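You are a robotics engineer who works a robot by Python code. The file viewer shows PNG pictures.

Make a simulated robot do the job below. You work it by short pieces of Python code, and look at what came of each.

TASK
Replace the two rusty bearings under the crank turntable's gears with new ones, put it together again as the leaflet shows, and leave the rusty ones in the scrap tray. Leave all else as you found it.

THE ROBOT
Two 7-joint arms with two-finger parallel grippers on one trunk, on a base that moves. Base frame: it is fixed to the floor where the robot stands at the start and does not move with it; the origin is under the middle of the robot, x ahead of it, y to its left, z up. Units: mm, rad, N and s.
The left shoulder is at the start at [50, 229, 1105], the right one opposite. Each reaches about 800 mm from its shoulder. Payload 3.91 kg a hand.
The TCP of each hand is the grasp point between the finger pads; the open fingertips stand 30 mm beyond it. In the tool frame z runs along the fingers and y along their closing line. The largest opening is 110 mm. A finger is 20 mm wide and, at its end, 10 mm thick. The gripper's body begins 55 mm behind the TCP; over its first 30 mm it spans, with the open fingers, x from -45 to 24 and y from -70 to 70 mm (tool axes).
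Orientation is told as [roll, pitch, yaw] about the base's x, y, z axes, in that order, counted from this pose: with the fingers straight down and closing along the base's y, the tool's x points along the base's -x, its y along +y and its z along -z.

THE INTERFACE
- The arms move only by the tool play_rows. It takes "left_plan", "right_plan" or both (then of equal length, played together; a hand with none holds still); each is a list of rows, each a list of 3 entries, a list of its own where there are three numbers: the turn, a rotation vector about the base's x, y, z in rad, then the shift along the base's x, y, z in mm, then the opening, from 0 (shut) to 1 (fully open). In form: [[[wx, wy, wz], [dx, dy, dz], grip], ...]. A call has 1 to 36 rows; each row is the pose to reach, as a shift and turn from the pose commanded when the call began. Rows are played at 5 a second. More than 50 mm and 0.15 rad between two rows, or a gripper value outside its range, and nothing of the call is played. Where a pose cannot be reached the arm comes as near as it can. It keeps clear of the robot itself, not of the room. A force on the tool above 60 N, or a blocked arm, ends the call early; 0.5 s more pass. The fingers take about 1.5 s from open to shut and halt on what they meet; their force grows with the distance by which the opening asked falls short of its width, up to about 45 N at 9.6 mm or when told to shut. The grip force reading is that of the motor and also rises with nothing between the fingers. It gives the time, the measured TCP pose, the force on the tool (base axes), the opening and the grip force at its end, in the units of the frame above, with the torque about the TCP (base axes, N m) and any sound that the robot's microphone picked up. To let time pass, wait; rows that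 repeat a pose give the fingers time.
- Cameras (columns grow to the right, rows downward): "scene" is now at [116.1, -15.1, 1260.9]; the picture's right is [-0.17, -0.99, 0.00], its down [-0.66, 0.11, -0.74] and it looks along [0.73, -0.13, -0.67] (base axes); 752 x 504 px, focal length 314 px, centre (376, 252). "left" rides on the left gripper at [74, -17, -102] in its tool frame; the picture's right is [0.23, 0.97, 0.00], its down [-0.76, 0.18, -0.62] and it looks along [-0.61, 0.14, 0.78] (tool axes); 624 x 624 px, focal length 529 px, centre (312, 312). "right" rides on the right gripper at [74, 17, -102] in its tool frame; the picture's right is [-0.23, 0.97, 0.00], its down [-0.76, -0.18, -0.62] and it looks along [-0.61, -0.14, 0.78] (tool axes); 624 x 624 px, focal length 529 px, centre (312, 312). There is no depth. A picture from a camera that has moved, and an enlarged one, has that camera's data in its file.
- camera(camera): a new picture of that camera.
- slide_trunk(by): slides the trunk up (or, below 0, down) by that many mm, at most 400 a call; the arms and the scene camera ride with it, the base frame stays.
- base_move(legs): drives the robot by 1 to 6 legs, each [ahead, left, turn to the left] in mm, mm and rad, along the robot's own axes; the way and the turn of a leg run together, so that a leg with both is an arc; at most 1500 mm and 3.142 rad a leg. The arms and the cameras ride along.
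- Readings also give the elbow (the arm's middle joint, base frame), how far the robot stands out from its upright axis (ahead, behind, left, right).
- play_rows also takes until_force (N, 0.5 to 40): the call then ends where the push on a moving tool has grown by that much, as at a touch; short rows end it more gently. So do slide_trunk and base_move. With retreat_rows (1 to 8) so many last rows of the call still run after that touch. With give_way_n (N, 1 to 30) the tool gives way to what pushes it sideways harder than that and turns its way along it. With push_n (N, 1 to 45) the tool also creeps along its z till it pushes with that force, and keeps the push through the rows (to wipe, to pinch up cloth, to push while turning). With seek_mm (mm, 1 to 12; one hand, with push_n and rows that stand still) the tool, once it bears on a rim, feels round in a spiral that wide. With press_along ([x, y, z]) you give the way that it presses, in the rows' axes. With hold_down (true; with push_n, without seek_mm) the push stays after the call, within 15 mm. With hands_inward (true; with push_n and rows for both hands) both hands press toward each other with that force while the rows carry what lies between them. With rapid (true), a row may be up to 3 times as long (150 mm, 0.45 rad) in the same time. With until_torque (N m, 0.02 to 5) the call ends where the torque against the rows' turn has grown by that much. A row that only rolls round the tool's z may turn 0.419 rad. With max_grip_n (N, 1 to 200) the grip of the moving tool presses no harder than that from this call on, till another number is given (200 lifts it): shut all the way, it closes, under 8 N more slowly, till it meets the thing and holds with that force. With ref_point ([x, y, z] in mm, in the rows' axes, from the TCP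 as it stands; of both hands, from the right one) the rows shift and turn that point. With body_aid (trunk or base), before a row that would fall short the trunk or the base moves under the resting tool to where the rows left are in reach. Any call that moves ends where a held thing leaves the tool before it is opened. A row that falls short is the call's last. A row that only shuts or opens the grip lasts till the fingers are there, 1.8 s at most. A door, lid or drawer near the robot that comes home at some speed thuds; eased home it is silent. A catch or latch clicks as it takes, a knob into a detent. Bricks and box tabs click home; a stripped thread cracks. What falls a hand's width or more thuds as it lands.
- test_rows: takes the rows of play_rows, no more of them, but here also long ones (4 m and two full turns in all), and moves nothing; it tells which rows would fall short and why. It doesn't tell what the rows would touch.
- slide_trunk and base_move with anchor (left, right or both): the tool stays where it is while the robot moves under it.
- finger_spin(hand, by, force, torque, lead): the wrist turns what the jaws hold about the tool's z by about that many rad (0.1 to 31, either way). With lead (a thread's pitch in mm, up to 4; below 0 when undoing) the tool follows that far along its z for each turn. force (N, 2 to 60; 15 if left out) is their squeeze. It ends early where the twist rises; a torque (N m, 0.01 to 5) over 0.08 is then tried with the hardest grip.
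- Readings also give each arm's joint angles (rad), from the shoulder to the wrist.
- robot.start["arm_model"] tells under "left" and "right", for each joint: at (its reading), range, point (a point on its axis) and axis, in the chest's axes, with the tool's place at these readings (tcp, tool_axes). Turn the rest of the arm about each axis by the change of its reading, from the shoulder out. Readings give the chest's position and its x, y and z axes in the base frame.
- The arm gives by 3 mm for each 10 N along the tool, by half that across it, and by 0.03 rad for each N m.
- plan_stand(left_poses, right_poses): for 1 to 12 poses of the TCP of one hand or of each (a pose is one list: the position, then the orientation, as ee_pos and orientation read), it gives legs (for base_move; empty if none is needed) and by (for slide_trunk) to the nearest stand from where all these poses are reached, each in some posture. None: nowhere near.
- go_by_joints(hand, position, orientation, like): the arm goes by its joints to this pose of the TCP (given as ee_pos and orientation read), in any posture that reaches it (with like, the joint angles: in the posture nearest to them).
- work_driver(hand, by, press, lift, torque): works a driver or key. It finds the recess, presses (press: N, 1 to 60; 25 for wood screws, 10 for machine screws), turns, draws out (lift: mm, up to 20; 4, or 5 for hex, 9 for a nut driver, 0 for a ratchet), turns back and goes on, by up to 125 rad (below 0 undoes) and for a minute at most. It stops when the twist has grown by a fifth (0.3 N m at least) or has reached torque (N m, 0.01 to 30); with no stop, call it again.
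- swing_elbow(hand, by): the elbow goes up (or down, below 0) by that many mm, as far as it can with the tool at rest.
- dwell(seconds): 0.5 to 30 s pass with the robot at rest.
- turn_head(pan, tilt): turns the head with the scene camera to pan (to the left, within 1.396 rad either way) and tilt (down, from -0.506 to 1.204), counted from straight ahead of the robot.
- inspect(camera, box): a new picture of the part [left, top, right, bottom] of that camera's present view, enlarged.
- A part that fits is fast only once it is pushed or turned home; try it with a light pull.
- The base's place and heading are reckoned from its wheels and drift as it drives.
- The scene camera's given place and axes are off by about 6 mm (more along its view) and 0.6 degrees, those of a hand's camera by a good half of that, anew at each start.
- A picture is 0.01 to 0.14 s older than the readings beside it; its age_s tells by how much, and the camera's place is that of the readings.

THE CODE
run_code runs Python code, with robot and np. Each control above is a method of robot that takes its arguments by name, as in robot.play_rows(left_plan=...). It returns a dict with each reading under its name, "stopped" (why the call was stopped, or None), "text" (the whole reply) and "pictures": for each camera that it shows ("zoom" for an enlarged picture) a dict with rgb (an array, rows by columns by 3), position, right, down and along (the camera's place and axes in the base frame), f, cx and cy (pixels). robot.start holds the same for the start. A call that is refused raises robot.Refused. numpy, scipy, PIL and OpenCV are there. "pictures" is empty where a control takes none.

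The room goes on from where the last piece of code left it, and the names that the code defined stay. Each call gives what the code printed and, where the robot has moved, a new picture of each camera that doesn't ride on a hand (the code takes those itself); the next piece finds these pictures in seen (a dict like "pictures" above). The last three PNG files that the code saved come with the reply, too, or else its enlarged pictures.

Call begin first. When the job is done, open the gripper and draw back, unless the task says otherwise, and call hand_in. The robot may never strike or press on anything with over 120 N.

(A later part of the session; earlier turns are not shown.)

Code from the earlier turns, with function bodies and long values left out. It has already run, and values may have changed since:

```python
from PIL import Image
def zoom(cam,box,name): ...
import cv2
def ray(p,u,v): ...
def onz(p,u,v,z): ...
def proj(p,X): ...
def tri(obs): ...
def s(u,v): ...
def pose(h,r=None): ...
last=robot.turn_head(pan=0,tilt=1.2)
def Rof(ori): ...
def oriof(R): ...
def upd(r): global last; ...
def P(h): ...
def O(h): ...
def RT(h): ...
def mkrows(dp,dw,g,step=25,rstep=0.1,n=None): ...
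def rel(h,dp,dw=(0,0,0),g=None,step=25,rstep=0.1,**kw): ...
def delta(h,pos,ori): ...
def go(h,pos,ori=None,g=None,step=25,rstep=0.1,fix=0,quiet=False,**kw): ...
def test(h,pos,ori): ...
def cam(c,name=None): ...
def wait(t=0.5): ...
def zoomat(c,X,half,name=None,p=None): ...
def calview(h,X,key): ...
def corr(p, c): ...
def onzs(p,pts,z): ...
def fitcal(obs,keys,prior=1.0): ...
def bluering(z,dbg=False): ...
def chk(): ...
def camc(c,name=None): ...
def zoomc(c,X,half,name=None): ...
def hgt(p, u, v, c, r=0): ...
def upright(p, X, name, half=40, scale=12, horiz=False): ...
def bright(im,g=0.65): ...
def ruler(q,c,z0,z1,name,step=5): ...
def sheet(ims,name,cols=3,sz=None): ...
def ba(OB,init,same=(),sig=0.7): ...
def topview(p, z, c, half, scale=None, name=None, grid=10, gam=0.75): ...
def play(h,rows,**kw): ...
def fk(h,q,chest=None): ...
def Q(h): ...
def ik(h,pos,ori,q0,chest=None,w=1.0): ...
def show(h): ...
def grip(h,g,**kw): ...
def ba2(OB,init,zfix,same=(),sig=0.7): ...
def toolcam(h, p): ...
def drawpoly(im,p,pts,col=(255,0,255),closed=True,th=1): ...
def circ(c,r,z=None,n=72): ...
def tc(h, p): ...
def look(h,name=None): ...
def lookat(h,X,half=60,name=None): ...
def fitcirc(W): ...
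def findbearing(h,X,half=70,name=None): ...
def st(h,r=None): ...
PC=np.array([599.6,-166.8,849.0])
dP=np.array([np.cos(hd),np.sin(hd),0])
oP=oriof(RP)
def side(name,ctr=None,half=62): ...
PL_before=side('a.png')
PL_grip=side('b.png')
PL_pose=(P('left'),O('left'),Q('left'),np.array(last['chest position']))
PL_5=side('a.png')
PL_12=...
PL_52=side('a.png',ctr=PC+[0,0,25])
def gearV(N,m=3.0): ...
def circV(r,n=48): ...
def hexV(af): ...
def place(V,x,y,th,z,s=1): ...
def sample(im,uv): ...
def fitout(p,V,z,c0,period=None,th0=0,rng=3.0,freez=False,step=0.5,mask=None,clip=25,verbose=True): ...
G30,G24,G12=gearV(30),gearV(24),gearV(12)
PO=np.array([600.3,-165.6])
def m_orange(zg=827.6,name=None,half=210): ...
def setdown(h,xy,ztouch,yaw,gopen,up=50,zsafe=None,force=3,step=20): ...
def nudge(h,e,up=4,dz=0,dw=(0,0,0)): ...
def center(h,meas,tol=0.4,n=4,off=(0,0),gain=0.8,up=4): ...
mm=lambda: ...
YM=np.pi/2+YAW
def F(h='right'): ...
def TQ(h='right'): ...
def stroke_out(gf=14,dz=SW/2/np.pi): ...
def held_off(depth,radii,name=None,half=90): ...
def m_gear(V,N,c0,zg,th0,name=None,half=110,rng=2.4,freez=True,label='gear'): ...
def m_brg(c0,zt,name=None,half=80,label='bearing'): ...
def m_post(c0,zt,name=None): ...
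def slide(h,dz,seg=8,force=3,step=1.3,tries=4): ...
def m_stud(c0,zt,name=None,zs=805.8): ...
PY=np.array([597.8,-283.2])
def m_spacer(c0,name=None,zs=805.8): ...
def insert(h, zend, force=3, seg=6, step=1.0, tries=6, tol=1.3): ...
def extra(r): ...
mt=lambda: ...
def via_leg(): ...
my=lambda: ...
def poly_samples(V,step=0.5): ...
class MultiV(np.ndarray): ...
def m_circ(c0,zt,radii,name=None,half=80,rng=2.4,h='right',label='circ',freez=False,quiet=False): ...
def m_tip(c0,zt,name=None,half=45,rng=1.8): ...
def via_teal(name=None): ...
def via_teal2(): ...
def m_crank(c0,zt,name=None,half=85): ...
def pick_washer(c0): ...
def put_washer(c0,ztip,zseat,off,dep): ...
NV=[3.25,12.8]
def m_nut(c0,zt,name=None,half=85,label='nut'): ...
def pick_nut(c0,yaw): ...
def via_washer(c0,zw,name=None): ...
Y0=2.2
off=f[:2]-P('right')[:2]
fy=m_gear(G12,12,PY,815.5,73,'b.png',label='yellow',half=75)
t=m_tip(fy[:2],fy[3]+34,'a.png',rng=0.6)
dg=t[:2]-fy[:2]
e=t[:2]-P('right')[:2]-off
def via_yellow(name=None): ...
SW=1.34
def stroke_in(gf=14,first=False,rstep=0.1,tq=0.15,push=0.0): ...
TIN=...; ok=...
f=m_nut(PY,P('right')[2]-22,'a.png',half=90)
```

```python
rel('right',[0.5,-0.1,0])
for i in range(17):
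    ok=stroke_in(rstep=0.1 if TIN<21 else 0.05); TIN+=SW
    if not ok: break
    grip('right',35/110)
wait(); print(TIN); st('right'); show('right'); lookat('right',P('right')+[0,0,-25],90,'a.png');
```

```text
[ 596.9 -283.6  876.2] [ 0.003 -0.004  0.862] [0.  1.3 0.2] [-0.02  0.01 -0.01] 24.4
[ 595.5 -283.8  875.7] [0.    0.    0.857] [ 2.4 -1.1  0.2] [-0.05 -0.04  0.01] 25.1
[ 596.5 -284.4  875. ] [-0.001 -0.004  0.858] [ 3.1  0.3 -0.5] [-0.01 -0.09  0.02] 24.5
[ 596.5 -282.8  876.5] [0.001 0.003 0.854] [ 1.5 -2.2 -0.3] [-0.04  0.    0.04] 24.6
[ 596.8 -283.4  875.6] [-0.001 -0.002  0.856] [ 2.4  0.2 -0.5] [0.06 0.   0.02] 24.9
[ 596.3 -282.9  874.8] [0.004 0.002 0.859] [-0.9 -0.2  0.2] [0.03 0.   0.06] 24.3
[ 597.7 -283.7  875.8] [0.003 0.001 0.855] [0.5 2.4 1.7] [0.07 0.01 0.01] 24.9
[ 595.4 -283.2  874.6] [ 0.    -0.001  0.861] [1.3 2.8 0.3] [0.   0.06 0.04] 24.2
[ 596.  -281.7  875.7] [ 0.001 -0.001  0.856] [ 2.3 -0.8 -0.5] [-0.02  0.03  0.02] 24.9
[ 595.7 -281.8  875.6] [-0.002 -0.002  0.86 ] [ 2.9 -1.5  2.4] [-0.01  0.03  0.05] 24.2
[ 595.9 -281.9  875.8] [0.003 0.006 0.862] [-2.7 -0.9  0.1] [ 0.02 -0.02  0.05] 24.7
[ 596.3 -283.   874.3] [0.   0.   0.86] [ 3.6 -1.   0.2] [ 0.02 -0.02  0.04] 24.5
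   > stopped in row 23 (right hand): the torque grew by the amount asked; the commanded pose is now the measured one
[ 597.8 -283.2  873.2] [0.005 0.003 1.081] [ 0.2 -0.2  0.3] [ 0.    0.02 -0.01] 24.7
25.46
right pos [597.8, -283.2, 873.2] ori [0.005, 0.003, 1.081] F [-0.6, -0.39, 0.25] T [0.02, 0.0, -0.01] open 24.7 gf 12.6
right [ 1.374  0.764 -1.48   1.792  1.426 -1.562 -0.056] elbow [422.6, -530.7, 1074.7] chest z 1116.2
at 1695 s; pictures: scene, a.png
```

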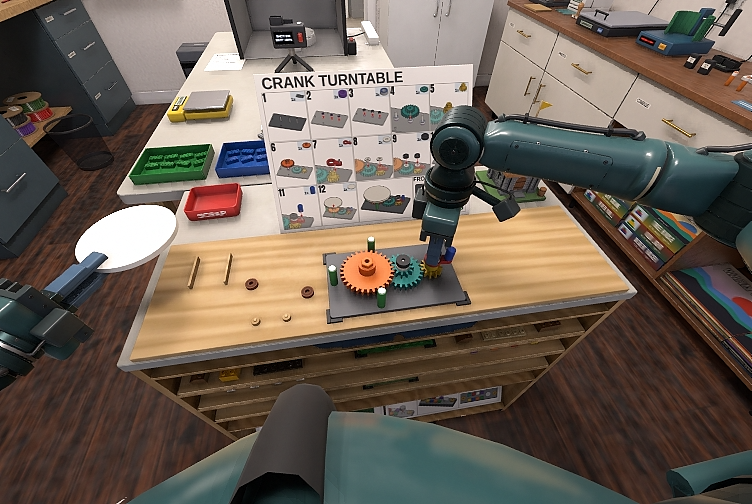

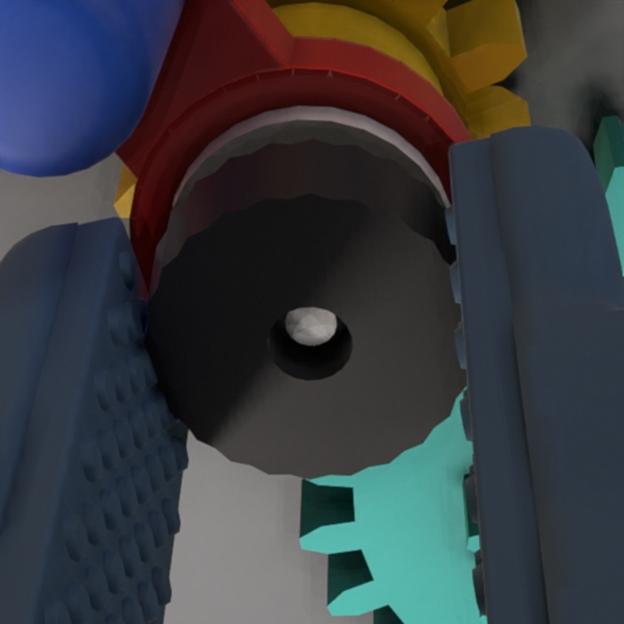

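```python
grip('right',35/110); rel('right',[0,0,0],[0,0,1.0],rstep=0.14); grip('right',0.0,max_grip_n=40); wait(); st('right')
for i in range(40):
    r=rel('right',[0,0,0],[0,0,-0.025]); t_=TQ()[2]; print(O('right')[2],t_,end=' | ')
    if t_>0.45: break
wait(); st('right')
```

```text
right pos [597.7, -283.4, 873.9] ori [0.006, 0.005, 2.082] F [-0.03, 0.03, 0.03] T [-0.03, 0.0, 0.01] open 24.0 gf 38.0
2.068 0.19 | 2.036 0.19 | 2.014 0.18 | 1.991 0.25 | 1.968 0.21 | 1.94 0.23 | 1.915 0.27 | 1.892 0.28 | 1.866 0.32 | 1.839 0.27 | 1.816 0.31 | 1.797 0.3 | 1.767 0.3 | 1.747 0.37 | 1.718 0.35 | 1.693 0.34 | 1.664 0.24 | 1.64 0.3 | 1.618 0.31 | 1.591 0.23 | 1.57 0.21 | 1.54 0.19 | 1.515 0.15 | 1.486 0.17 | 1.468 0.22 | 1.441 0.27 | 1.42 0.35 | 1.396 0.42 | 1.377 0.47 | right pos [597.1, -281.6, 874.0] ori [0.003, 0.004, 1.375] F [0.43, 0.04, 0.1] T [-0.01, 0.02, 0.42] open 24.1 gf 36.7
at 1714 s; pictures: scene
```

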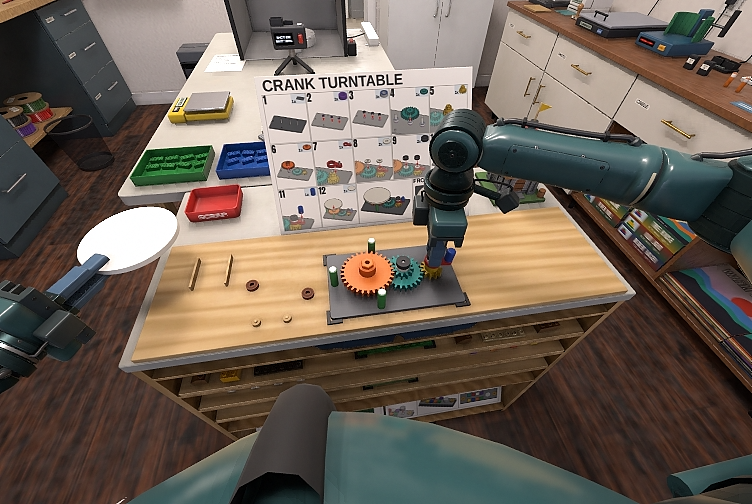

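```python
grip('right',35/110); rel('right',[0,0,0],[0,0,0.39],rstep=0.14); grip('right',0.0,max_grip_n=200); wait(); st('right')
Na=lookat('right',P('right')+[0,0,-22],90)
for i in range(10):
    r=rel('right',[0,0,0],[0,0,-0.012]); wait(); t_=TQ()[2]; print(O('right')[2],t_,last['right_opening'],end=' | ')
    if t_>0.42: break
Nb=lookat('right',P('right')+[0,0,-22],90)
grip('right',35/110); wait(); st('right')
sheet([bright(Na['rgb'],0.5),bright(Nb['rgb'],0.5)],'a.png',2)
```

```text
right pos [596.8, -283.0, 875.0] ori [0.0, 0.005, 1.751] F [-1.73, -0.78, 0.59] T [-0.01, -0.14, 0.06] open 24.4 gf 44.7
1.747 0.34 24.4 | 1.738 0.4 24.4 | 1.725 0.46 24.4 | right pos [596.5, -283.2, 874.9] ori [0.008, 0.0, 1.715] F [0.65, -0.08, 0.22] T [0.0, -0.01, 0.01] open 34.9 gf 0.1
at 1720 s; pictures: scene, a.png
```

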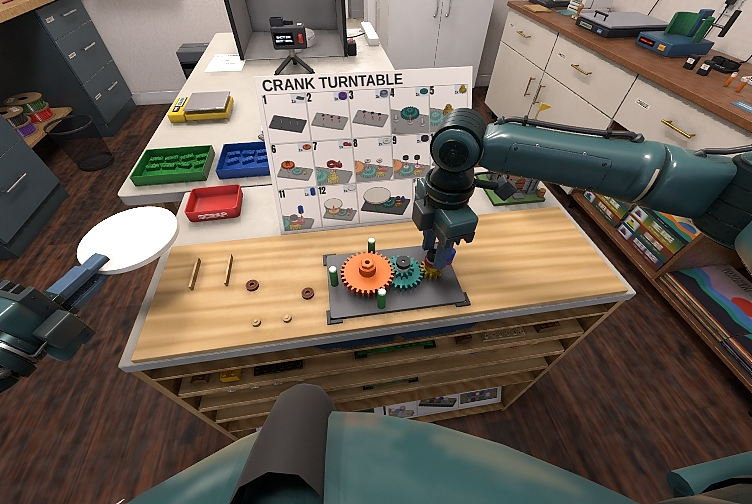

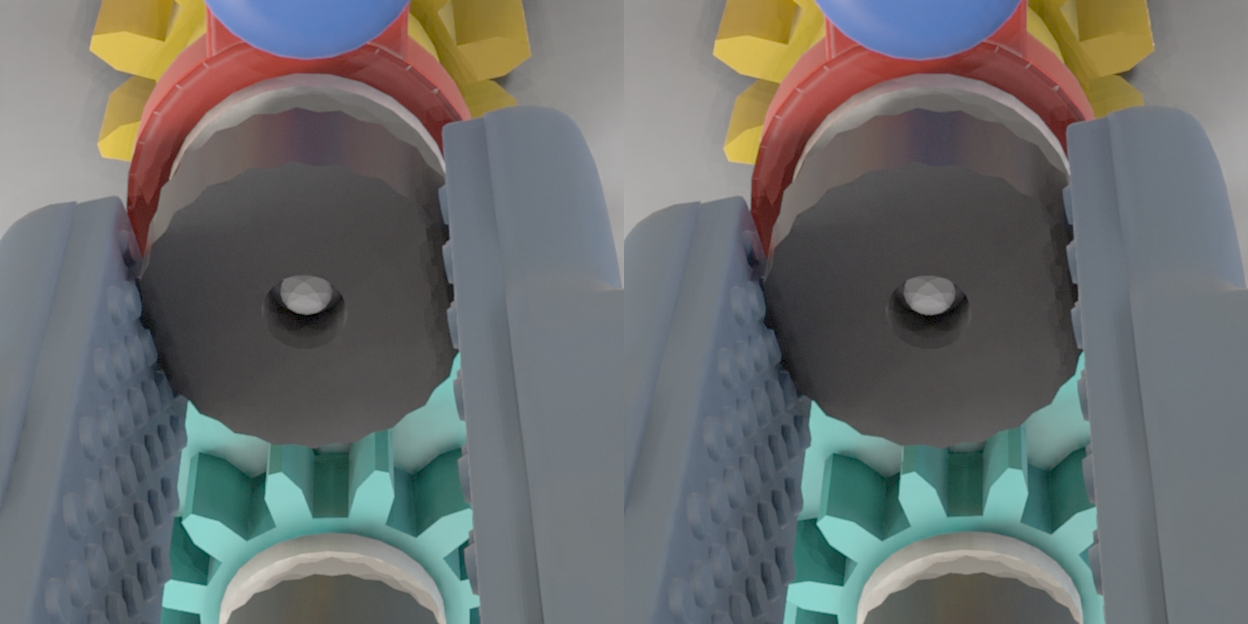

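```python
show('right'); show('left')
r=rel('right',[0,0,50],[0,0,0],step=10)
show('right')
import inspect as _i
```

```text
right [ 1.365  0.764 -1.478  1.791  1.421 -1.557 -0.693] elbow [424.7, -527.0, 1075.1] chest z 1119.2
left [ 0.78   1.482 -1.525  1.965 -1.688 -0.667  1.344] elbow [226.9, 435.1, 1086.3] chest z 1119.2
right [ 1.44   0.77  -1.421  1.812  1.499 -1.653 -0.682] elbow [425.5, -529.6, 1095.2] chest z 1119.2
at 1722 s; pictures: scene
```

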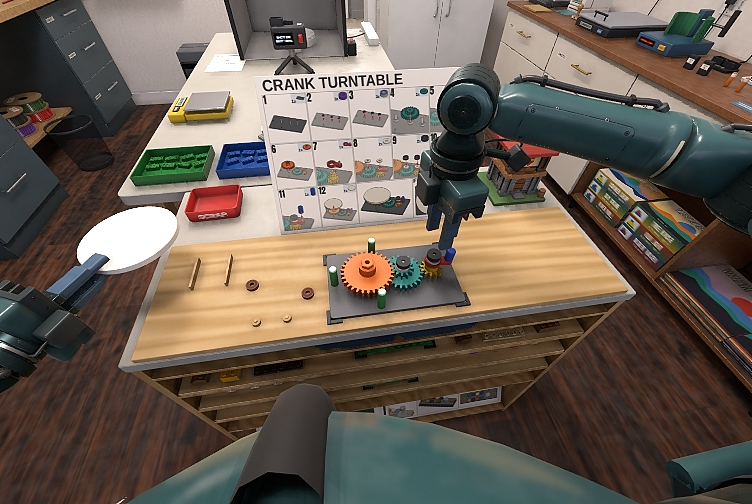

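```python
st('right'); st('left')
z=zoom('scene',[310,215,490,335],'asm.png')
print(PL_pose, oP, PC, dP)
```

```text
right pos [595.7, -282.8, 923.9] ori [0.006, -0.001, 1.716] F [0.2, -0.6, 0.1] T [0.0, -0.02, 0.03] open 34.9 gf 0.1
left pos [599.3, 235.6, 900.5] ori [1.575, -0.004, -2.012] F [0.4, -0.3, -1.3] T [0.02, 0.07, 0.0] open 9.2 gf 36.9
(array([ 530. , -134.4,  849.8]), array([ 1.563,  0.   , -2.006]), array([ 0.778,  0.415, -1.827,  1.963, -0.949, -1.299,  0.178]), array([ 142.8,  -99.8, 1129.4])) [ 1.571  0.    -2.007] [ 599.6 -166.8  849. ] [ 0.906 -0.423  0.   ]
at 1722 s; pictures: asm.png
```

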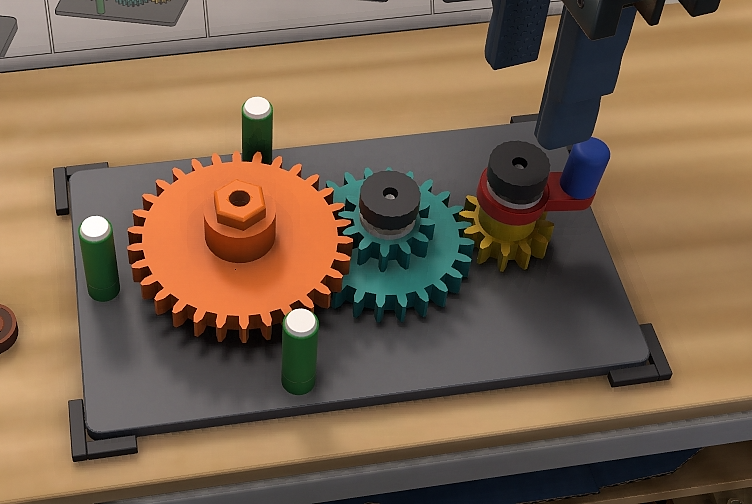

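```python
go('right',[PO[0],PO[1],915],[0,0,YM])
wait()
f=m_orange(name='or.png')
f=m_orange()
```

```text
right pos [599.5, -168.2, 915.8] ori [-0.001, 0.008, 1.541] F [-0.6, 0.0, -0.4] T [-0.01, 0.01, 0.0] open 34.9 gf 0.1
orange [ 599.408 -166.767] th -91.41 z 827.81 | rel TCP [-0.192  1.133] -88.29
orange [ 599.422 -166.766] th -91.41 z 827.79 | rel TCP [-0.178  1.134] -88.31
at 1724 s; pictures: scene, or.png
```

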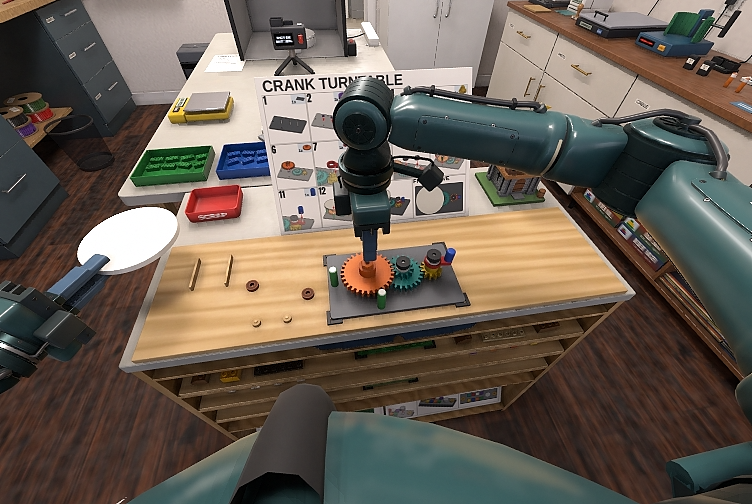

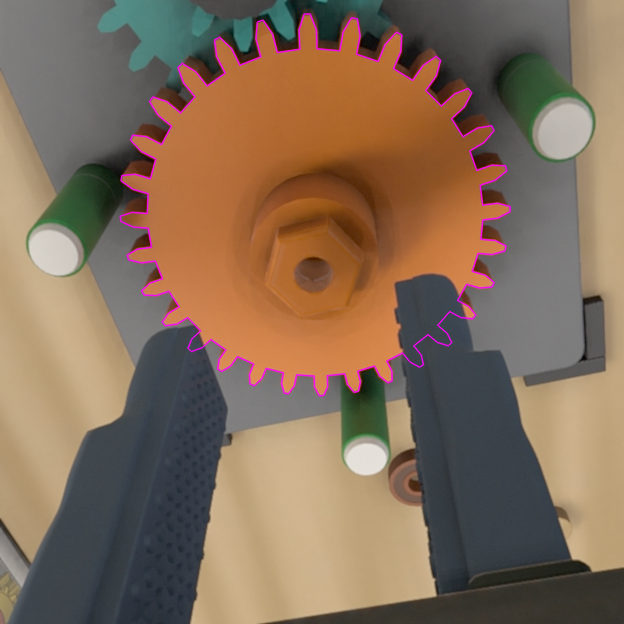

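```python
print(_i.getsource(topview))
z=lookat('right',[PO[0],PO[1],851.6],90)
HEXZ=z
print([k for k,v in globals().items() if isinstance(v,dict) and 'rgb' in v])
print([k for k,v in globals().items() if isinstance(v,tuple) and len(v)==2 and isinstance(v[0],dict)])
```

```text
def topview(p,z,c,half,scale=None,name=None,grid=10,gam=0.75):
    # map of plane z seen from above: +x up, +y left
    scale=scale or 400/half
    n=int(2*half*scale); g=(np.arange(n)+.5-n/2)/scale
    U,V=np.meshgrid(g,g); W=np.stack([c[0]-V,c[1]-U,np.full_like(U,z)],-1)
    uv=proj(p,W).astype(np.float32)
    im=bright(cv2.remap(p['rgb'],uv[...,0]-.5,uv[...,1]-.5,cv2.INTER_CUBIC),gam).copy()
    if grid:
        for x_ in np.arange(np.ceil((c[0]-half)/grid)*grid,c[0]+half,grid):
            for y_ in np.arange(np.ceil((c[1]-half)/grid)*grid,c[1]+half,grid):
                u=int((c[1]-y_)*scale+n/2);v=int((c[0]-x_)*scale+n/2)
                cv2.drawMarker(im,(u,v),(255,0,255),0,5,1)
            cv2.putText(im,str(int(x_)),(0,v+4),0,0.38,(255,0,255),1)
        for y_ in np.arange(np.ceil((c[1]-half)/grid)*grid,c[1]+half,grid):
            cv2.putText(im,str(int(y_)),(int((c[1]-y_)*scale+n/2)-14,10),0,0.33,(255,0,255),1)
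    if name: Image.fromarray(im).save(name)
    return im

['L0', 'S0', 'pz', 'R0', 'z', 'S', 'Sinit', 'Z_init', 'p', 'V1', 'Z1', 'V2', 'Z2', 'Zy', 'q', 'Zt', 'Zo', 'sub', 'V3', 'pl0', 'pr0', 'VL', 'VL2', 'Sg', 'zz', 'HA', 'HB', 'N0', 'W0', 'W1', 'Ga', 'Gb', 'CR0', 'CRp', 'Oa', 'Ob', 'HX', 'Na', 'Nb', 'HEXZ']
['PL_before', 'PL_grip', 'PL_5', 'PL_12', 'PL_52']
at 1724 s; pictures: 1881_zoom.png
```

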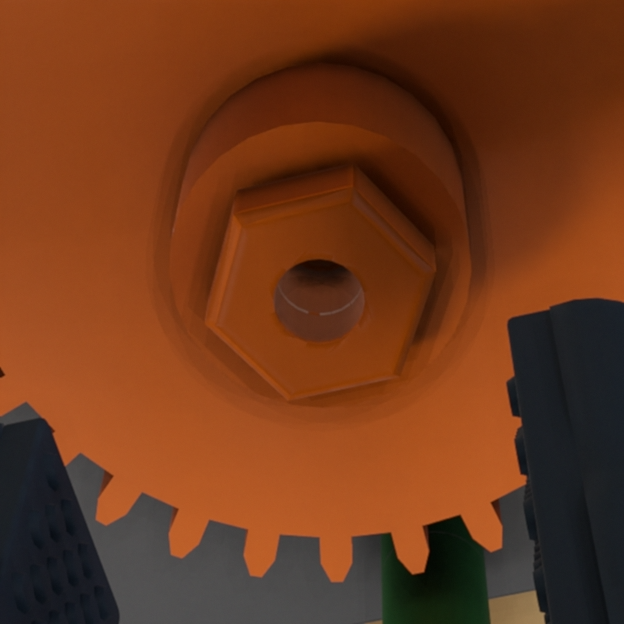

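```python
ims=[]
for nm in ['HEXZ','HA','HB','Zo','Oa','HX']:
    p=globals()[nm]
    im=topview(p,851.0,PO,22,scale=8,grid=10)
    cv2.putText(im,nm,(10,340),0,0.7,(255,255,255),2)
    ims.append(im); print(nm,np.round(p['position'],0))
Image.fromarray(np.vstack([np.hstack(ims[:3]),np.hstack(ims[3:])])).save('cmp.png')
go('right',[600,-300,945],[0,0,YM])
go('right',[620,-430,940],[0,0,YM])
```

```text
HEXZ [ 577. -239. 1017.]
HA [ 572. -403. 1017.]
HB [ 524. -290. 1016.]
Zo [ 366. -512.  835.]
Oa [ 576. -246.  994.]
HX [ 574. -355.  990.]
right pos [601.9, -297.6, 943.4] ori [-0.005, -0.005, 1.552] F [-0.4, -0.2, -0.6] T [-0.02, 0.03, -0.01] open 34.9 gf 0.0
right pos [618.4, -432.3, 940.1] ori [0.006, 0.002, 1.542] F [0.2, -0.2, -0.7] T [-0.01, -0.03, 0.02] open 34.9 gf 0.1
at 1727 s; pictures: scene, cmp.png
```

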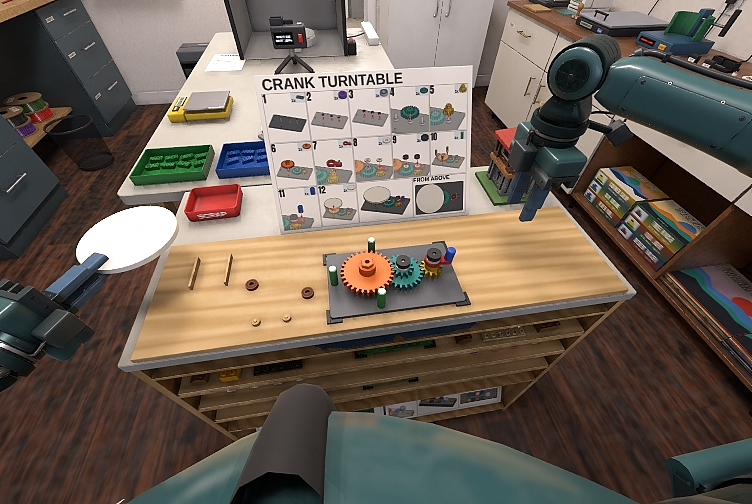

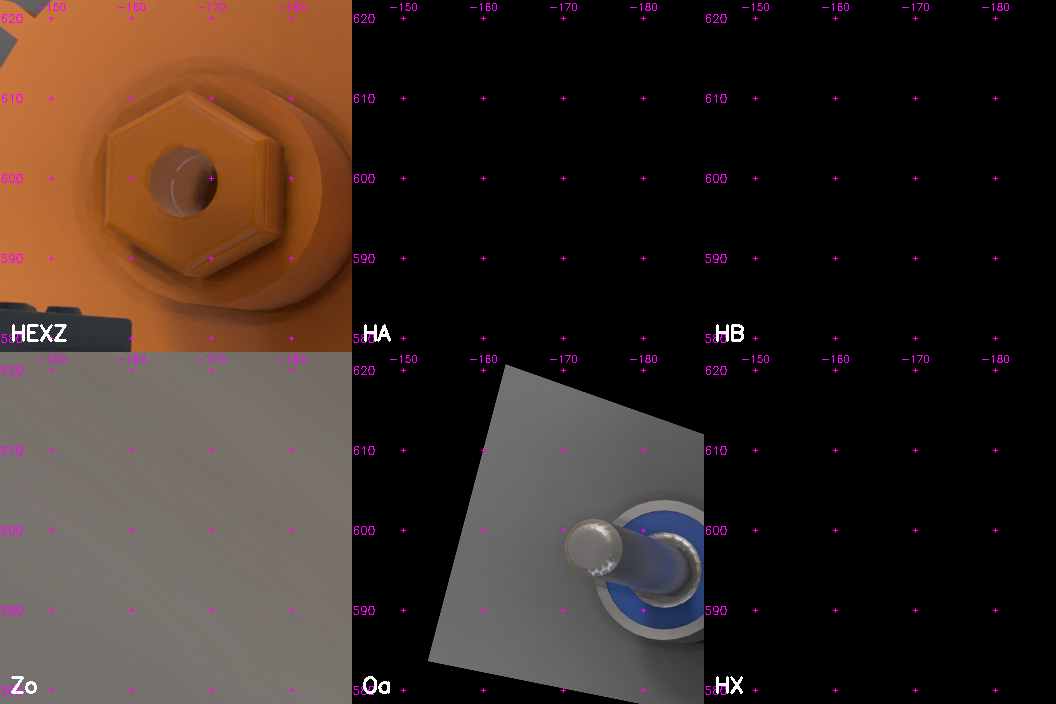

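```python
test('left',[530,-134.4,905],oP)
z,q=side('side0.png',ctr=P('left')+dP*67+[0,0,-8])
st('left')
```

```text
every row is in reach
left pos [599.2, 235.7, 900.6] ori [1.575, -0.004, -2.012] F [0.1, 0.5, -2.1] T [0.02, 0.09, -0.03] open 9.2 gf 36.8
at 1727 s; pictures: scene, side0.png
```

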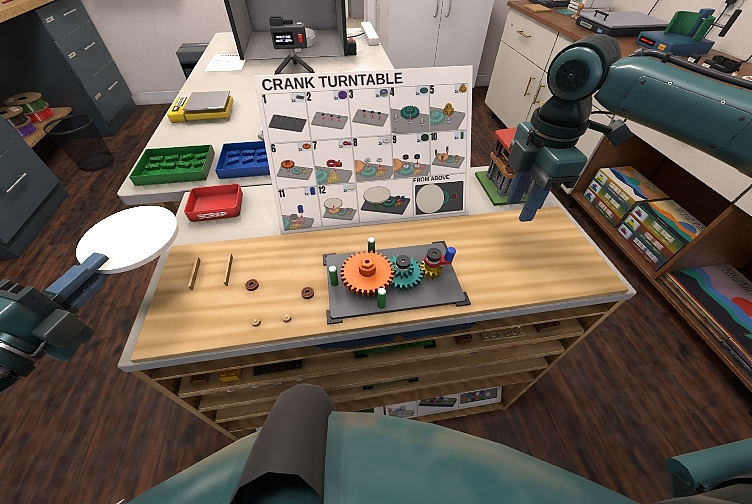

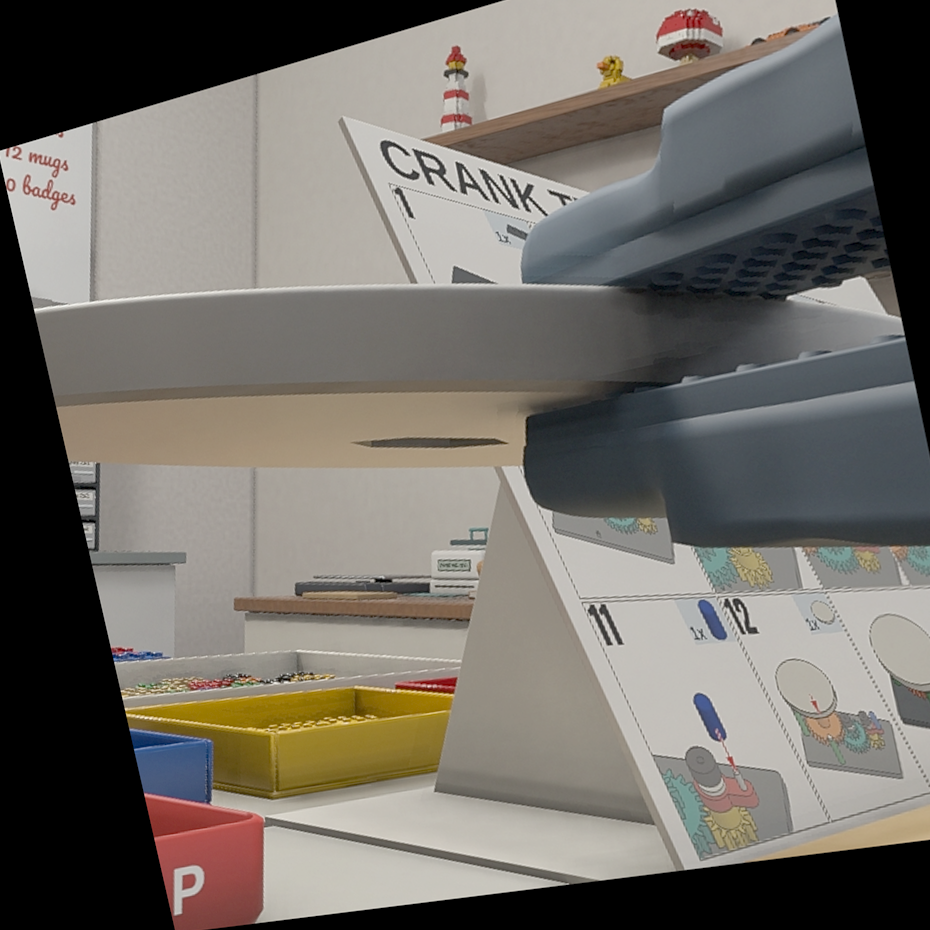

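```python
go('left',[560,120,908],oP,step=15); show('left')
go('left',[530,-40,906],oP,step=15); show('left')
go('left',[529.5,-134.0,901],oP,step=12); show('left')
wait(); st('left')
z,q=side(None)
a=PL_52[1]['rgb']; b=q['rgb']
Image.fromarray(np.hstack([a,b])).resize((1500,750)).save('cmp.png')
print(np.round(PL_52[0]['position'],1), np.round(z['position'],1))
```

```text
left pos [560.7, 118.0, 908.2] ori [1.57, -0.006, -2.01] F [-0.2, 0.4, -1.2] T [0.01, 0.1, -0.01] open 9.2 gf 37.5
left [ 0.707  1.335 -1.518  2.26  -1.225 -0.766  0.677] elbow [250.5, 428.0, 1049.1] chest z 1117.9
left pos [530.1, -38.5, 907.1] ori [1.566, 0.004, -2.006] F [0.0, 0.3, -0.8] T [0.05, 0.06, -0.02] open 9.2 gf 37.2
left [ 0.686  0.806 -1.588  2.311 -0.922 -1.101  0.061] elbow [335.3, 342.5, 940.7] chest z 1118.4
left pos [528.5, -134.0, 899.9] ori [1.574, -0.001, -2.006] F [-0.4, -0.9, -0.6] T [0.07, 0.05, 0.01] open 9.2 gf 37.5
left [ 0.67   0.447 -1.599  2.128 -0.888 -1.223 -0.075] elbow [371.2, 243.9, 892.3] chest z 1119.8
left pos [528.4, -134.0, 899.9] ori [1.574, -0.001, -2.006] F [-0.23, 0.09, -0.69] T [0.04, 0.09, 0.0] open 9.2 gf 36.8
[467.  -24.1 882. ] [465.5 -23.2 880.3]
at 1734 s; pictures: scene, cmp.png
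```

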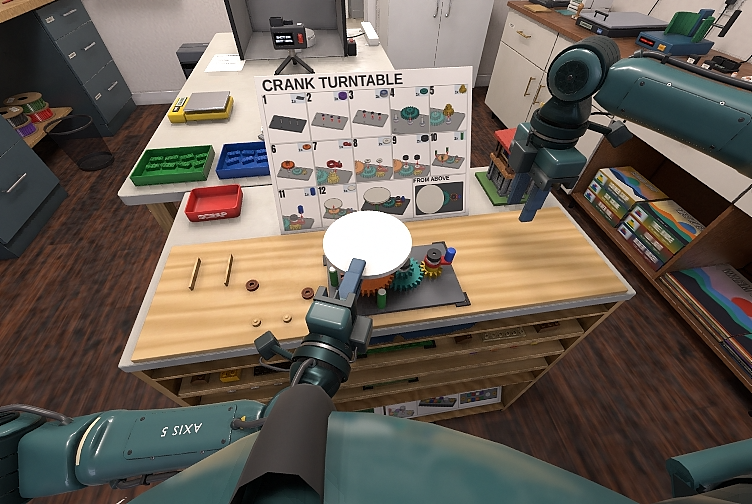

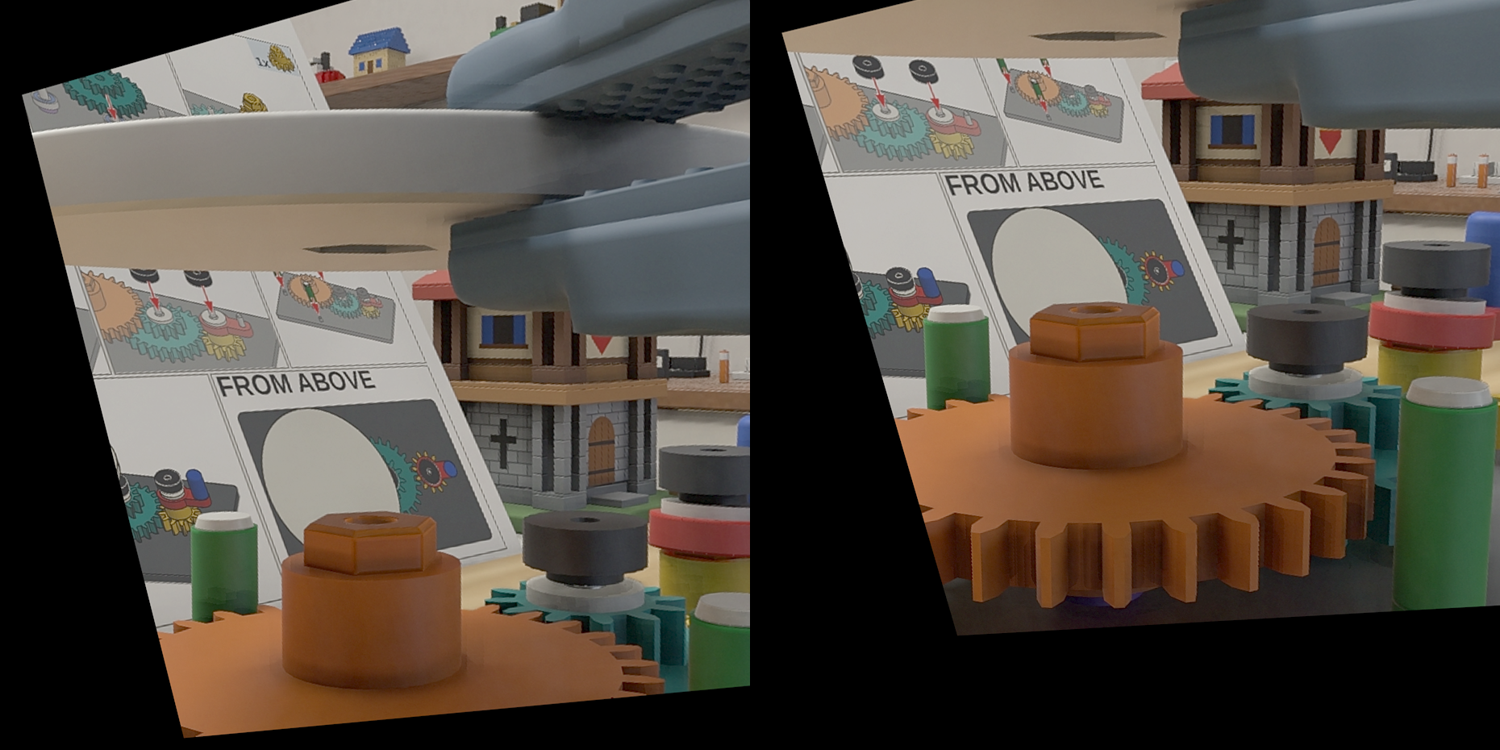

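```python
X=np.array([598.4,-250,835.])
z2=lookat('left',X,90)
a=upright(PL_52[0],X,None,half=34,scale=11); b=upright(z2,X,None,half=34,scale=11)
Image.fromarray(np.hstack([bright(a['rgb'],.6),bright(b['rgb'],.6)])).save('cmp.png')
X=np.array([599.5,-166.8,868.])
z3=lookat('left',X,130)
a=upright(PL_52[0],X,None,half=38,scale=10); b=upright(z3,X,None,half=38,scale=10)
Image.fromarray(np.hstack([bright(a['rgb'],.6),bright(b['rgb'],.6)])).save('cmp2.png')
```

```text
at 1734 s; pictures: cmp.png, cmp2.png
```

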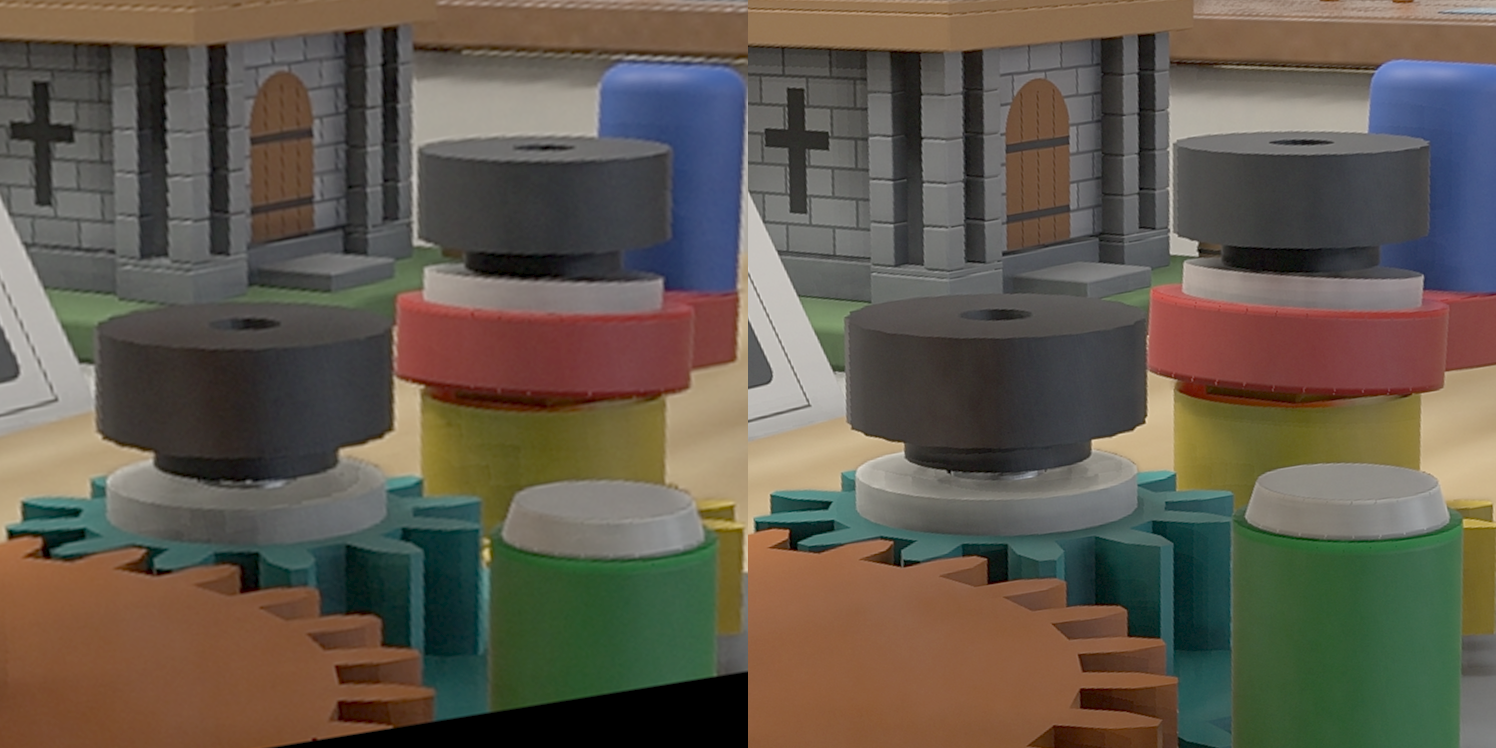

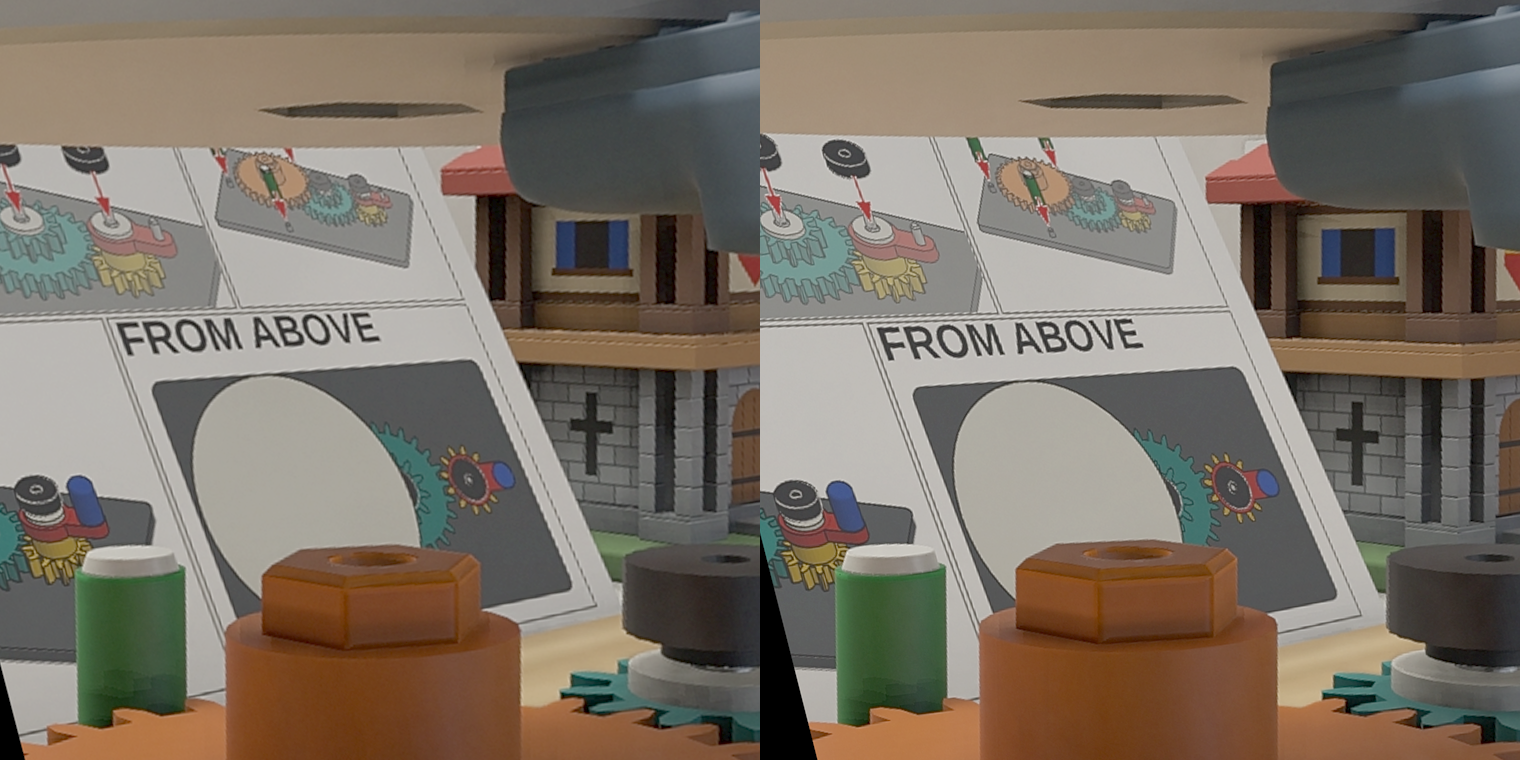

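```python
go('left',[529.8,-134.4,872],oP,step=6,until_force=3); wait()
go('left',[529.8,-134.4,863],oP,step=2,until_force=2.5); wait(); st('left')
for nm,T in [('before',PL_before),('grip',PL_grip),('5',PL_5),('12',PL_12),('52',PL_52)]:
    print(nm,np.round(T[0]['position'],1),np.round(T[0]['along'],4))
X=np.array([599.5,-166.8,850.])
z3=lookat('left',X,130); print('now',np.round(z3['position'],1),np.round(z3['along'],4))
a=upright(PL_12[0],X,None,half=38,scale=10); b=upright(z3,X,None,half=38,scale=10)
Image.fromarray(np.hstack([bright(a['rgb'],.6),bright(b['rgb'],.6)])).save('cmp2.png')
```

```text
left pos [530.3, -134.7, 871.7] ori [1.574, -0.001, -2.006] F [0.2, 0.6, -1.0] T [0.01, 0.02, 0.02] open 9.2 gf 37.8
left pos [531.2, -135.4, 863.5] ori [1.574, -0.001, -2.006] F [0.4, 0.9, 0.1] T [0.02, 0.06, 0.01] open 9.2 gf 37.4
left pos [531.1, -135.4, 863.4] ori [1.574, -0.001, -2.006] F [0.04, -0.03, -1.16] T [0.06, 0.04, -0.03] open 9.2 gf 37.4
before [467.  -23.7 830.8] [ 0.452 -0.881  0.138]
grip [466.9 -23.4 831.4] [ 0.454 -0.881  0.135]
5 [466.4 -21.7 835.4] [ 0.453 -0.881  0.135]
12 [465.7 -22.  842.7] [ 0.454 -0.881  0.135]
52 [467.  -24.1 882. ] [ 0.454 -0.881  0.135]
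now [468.2 -24.6 843.8] [ 0.453 -0.88   0.144]
at 1738 s; pictures: scene, cmp2.png
```

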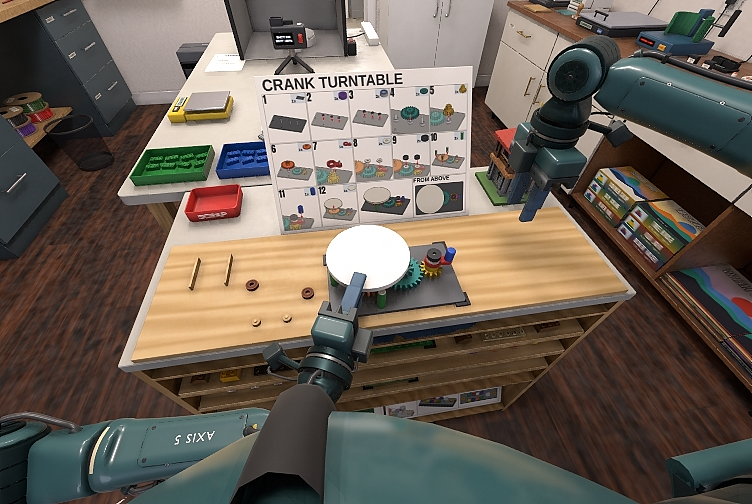

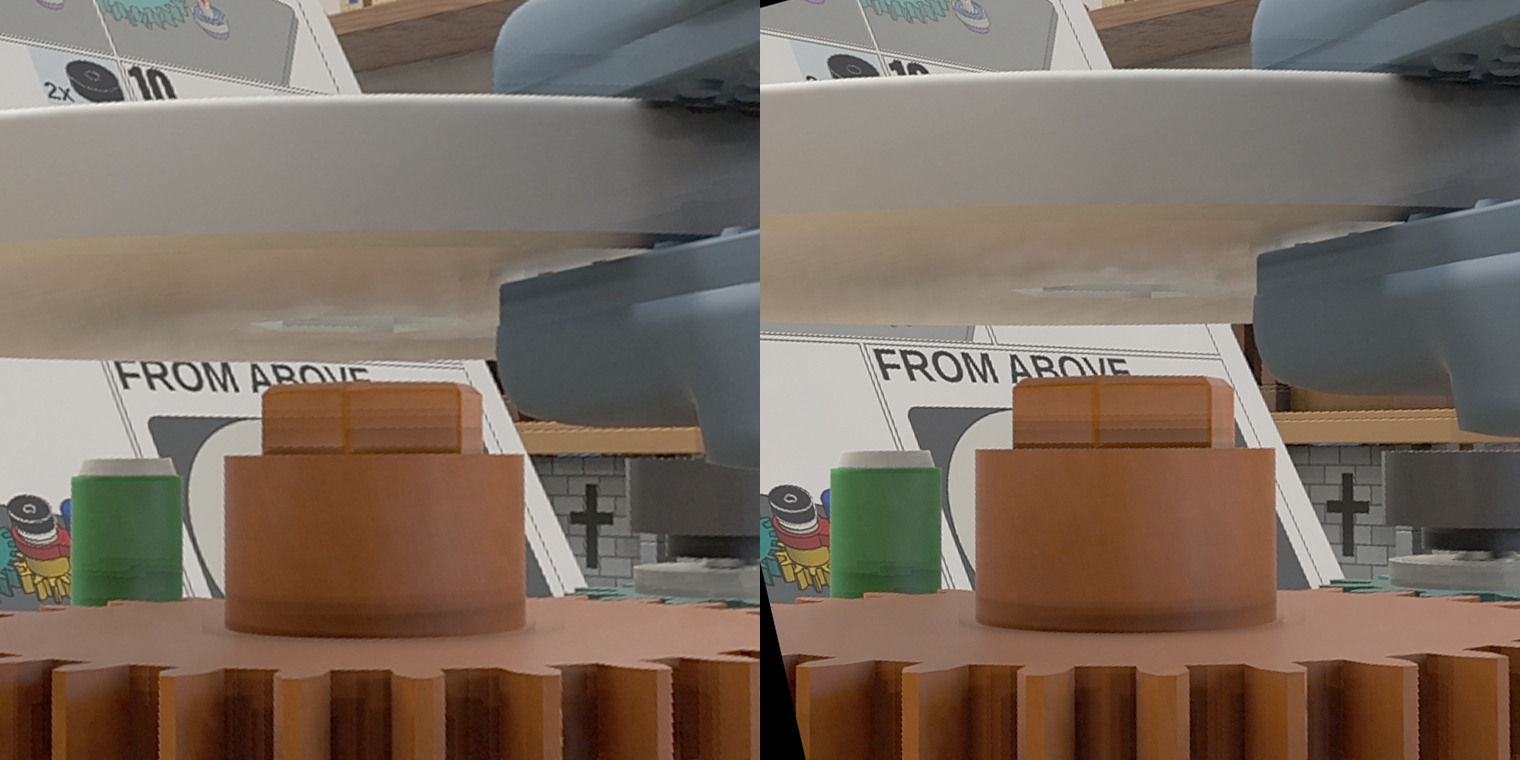

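```python
go('right',[600,-300,965],[0,0,YM])
go('right',[600,-200,965],[0,0,YM]); wait()
p=look('right','r.png')
```

```text
right pos [604.5, -297.3, 966.3] ori [0.005, 0.007, 1.549] F [-0.1, -1.0, -0.3] T [-0.02, 0.0, 0.0] open 34.9 gf 0.0
right pos [598.0, -201.5, 966.3] ori [-0.008, 0.0, 1.548] F [0.7, -0.3, 0.0] T [0.02, -0.01, -0.01] open 34.9 gf 0.1
at 1742 s; pictures: scene, r.png
```

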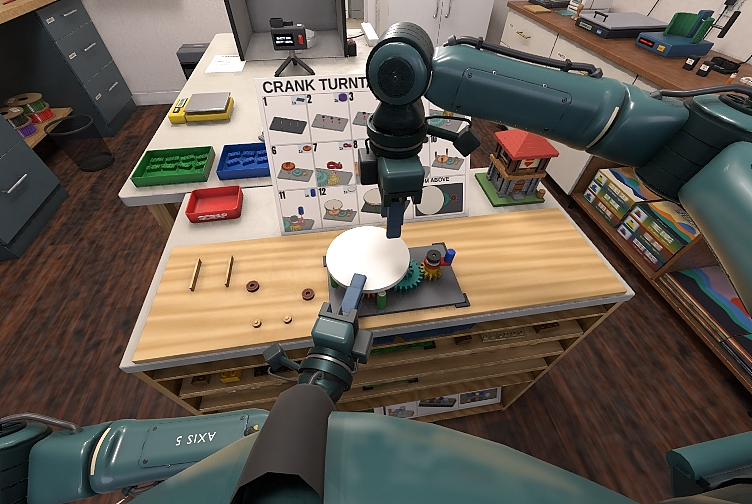

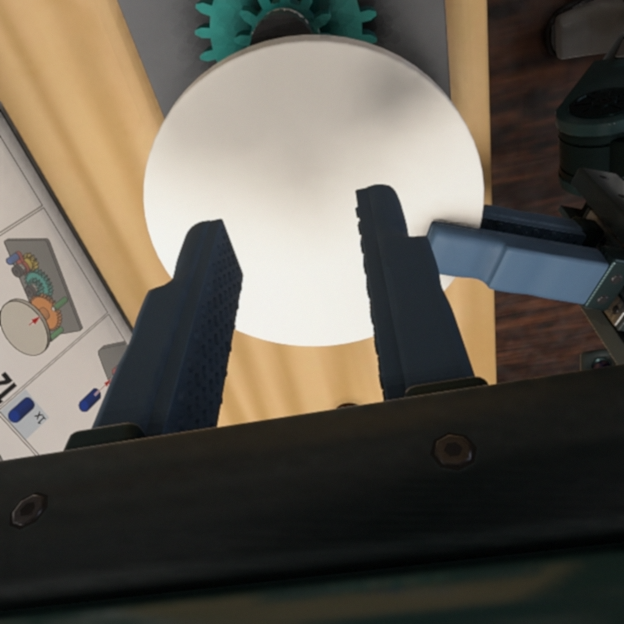

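```python
f=m_circ([600.5,-167.5],868.0,[70],name='c.png',half=200,rng=3.2,freez=True)
f=m_circ([600.5,-167.5],868.0,[70],half=200,rng=3.2,freez=False)
f=m_circ([600.5,-167.5],868.0,[69.5],half=200,rng=3.2,freez=True)
st('left')
```

```text
circ [ 602.434 -167.277] 869.82 | rel TCP [ 4.534 34.323] -96.58
circ [ 603.431 -166.589] 868.0 | rel TCP [ 5.531 35.011] -98.4
circ [ 601.839 -169.635] 872.39 | rel TCP [ 3.939 31.965] -94.01
left pos [531.1, -135.4, 863.5] ori [1.574, -0.001, -2.006] F [0.27, -0.07, -0.87] T [0.05, 0.04, 0.0] open 9.2 gf 37.7
at 1742 s; pictures: c.png
```

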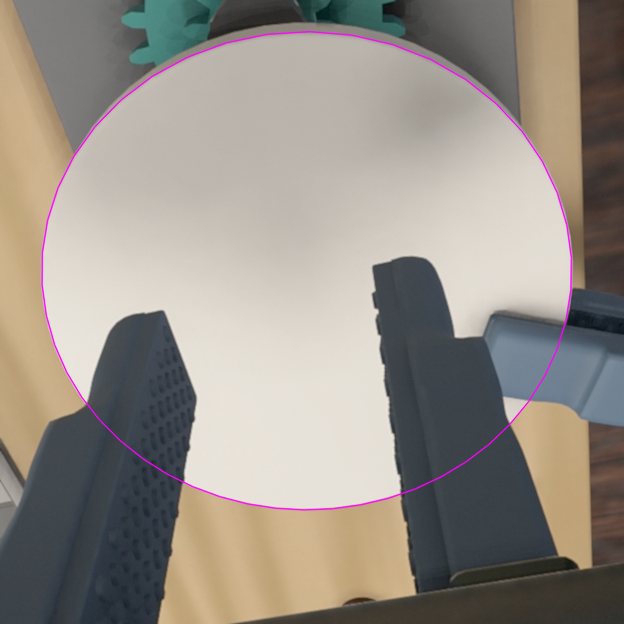

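```python
nudge('left',[-1.8,1.8],up=3,dw=(0,0,0)); st('left')
f=m_circ([600.5,-166],869.8,[70],half=200,rng=3.2,freez=True)
z3=lookat('left',X,130); print('now',np.round(z3['position'],1),np.round(z3['along'],4))
a=upright(PL_5[0],X,None,half=38,scale=10); b=upright(z3,X,None,half=38,scale=10)
Image.fromarray(np.hstack([bright(a['rgb'],.8),bright(b['rgb'],.8)])).save('cmp2.png')
```

```text
left pos [527.9, -133.6, 865.1] ori [1.574, -0.001, -2.006] F [-0.3, -0.25, -0.89] T [0.0, 0.11, -0.02] open 9.2 gf 36.9
circ [ 600.106 -165.004] 870.09 | rel TCP [ 2.206 36.696] -96.31
now [465.  -22.8 845.5] [ 0.453 -0.88   0.144]
at 1743 s; pictures: scene, cmp2.png
```

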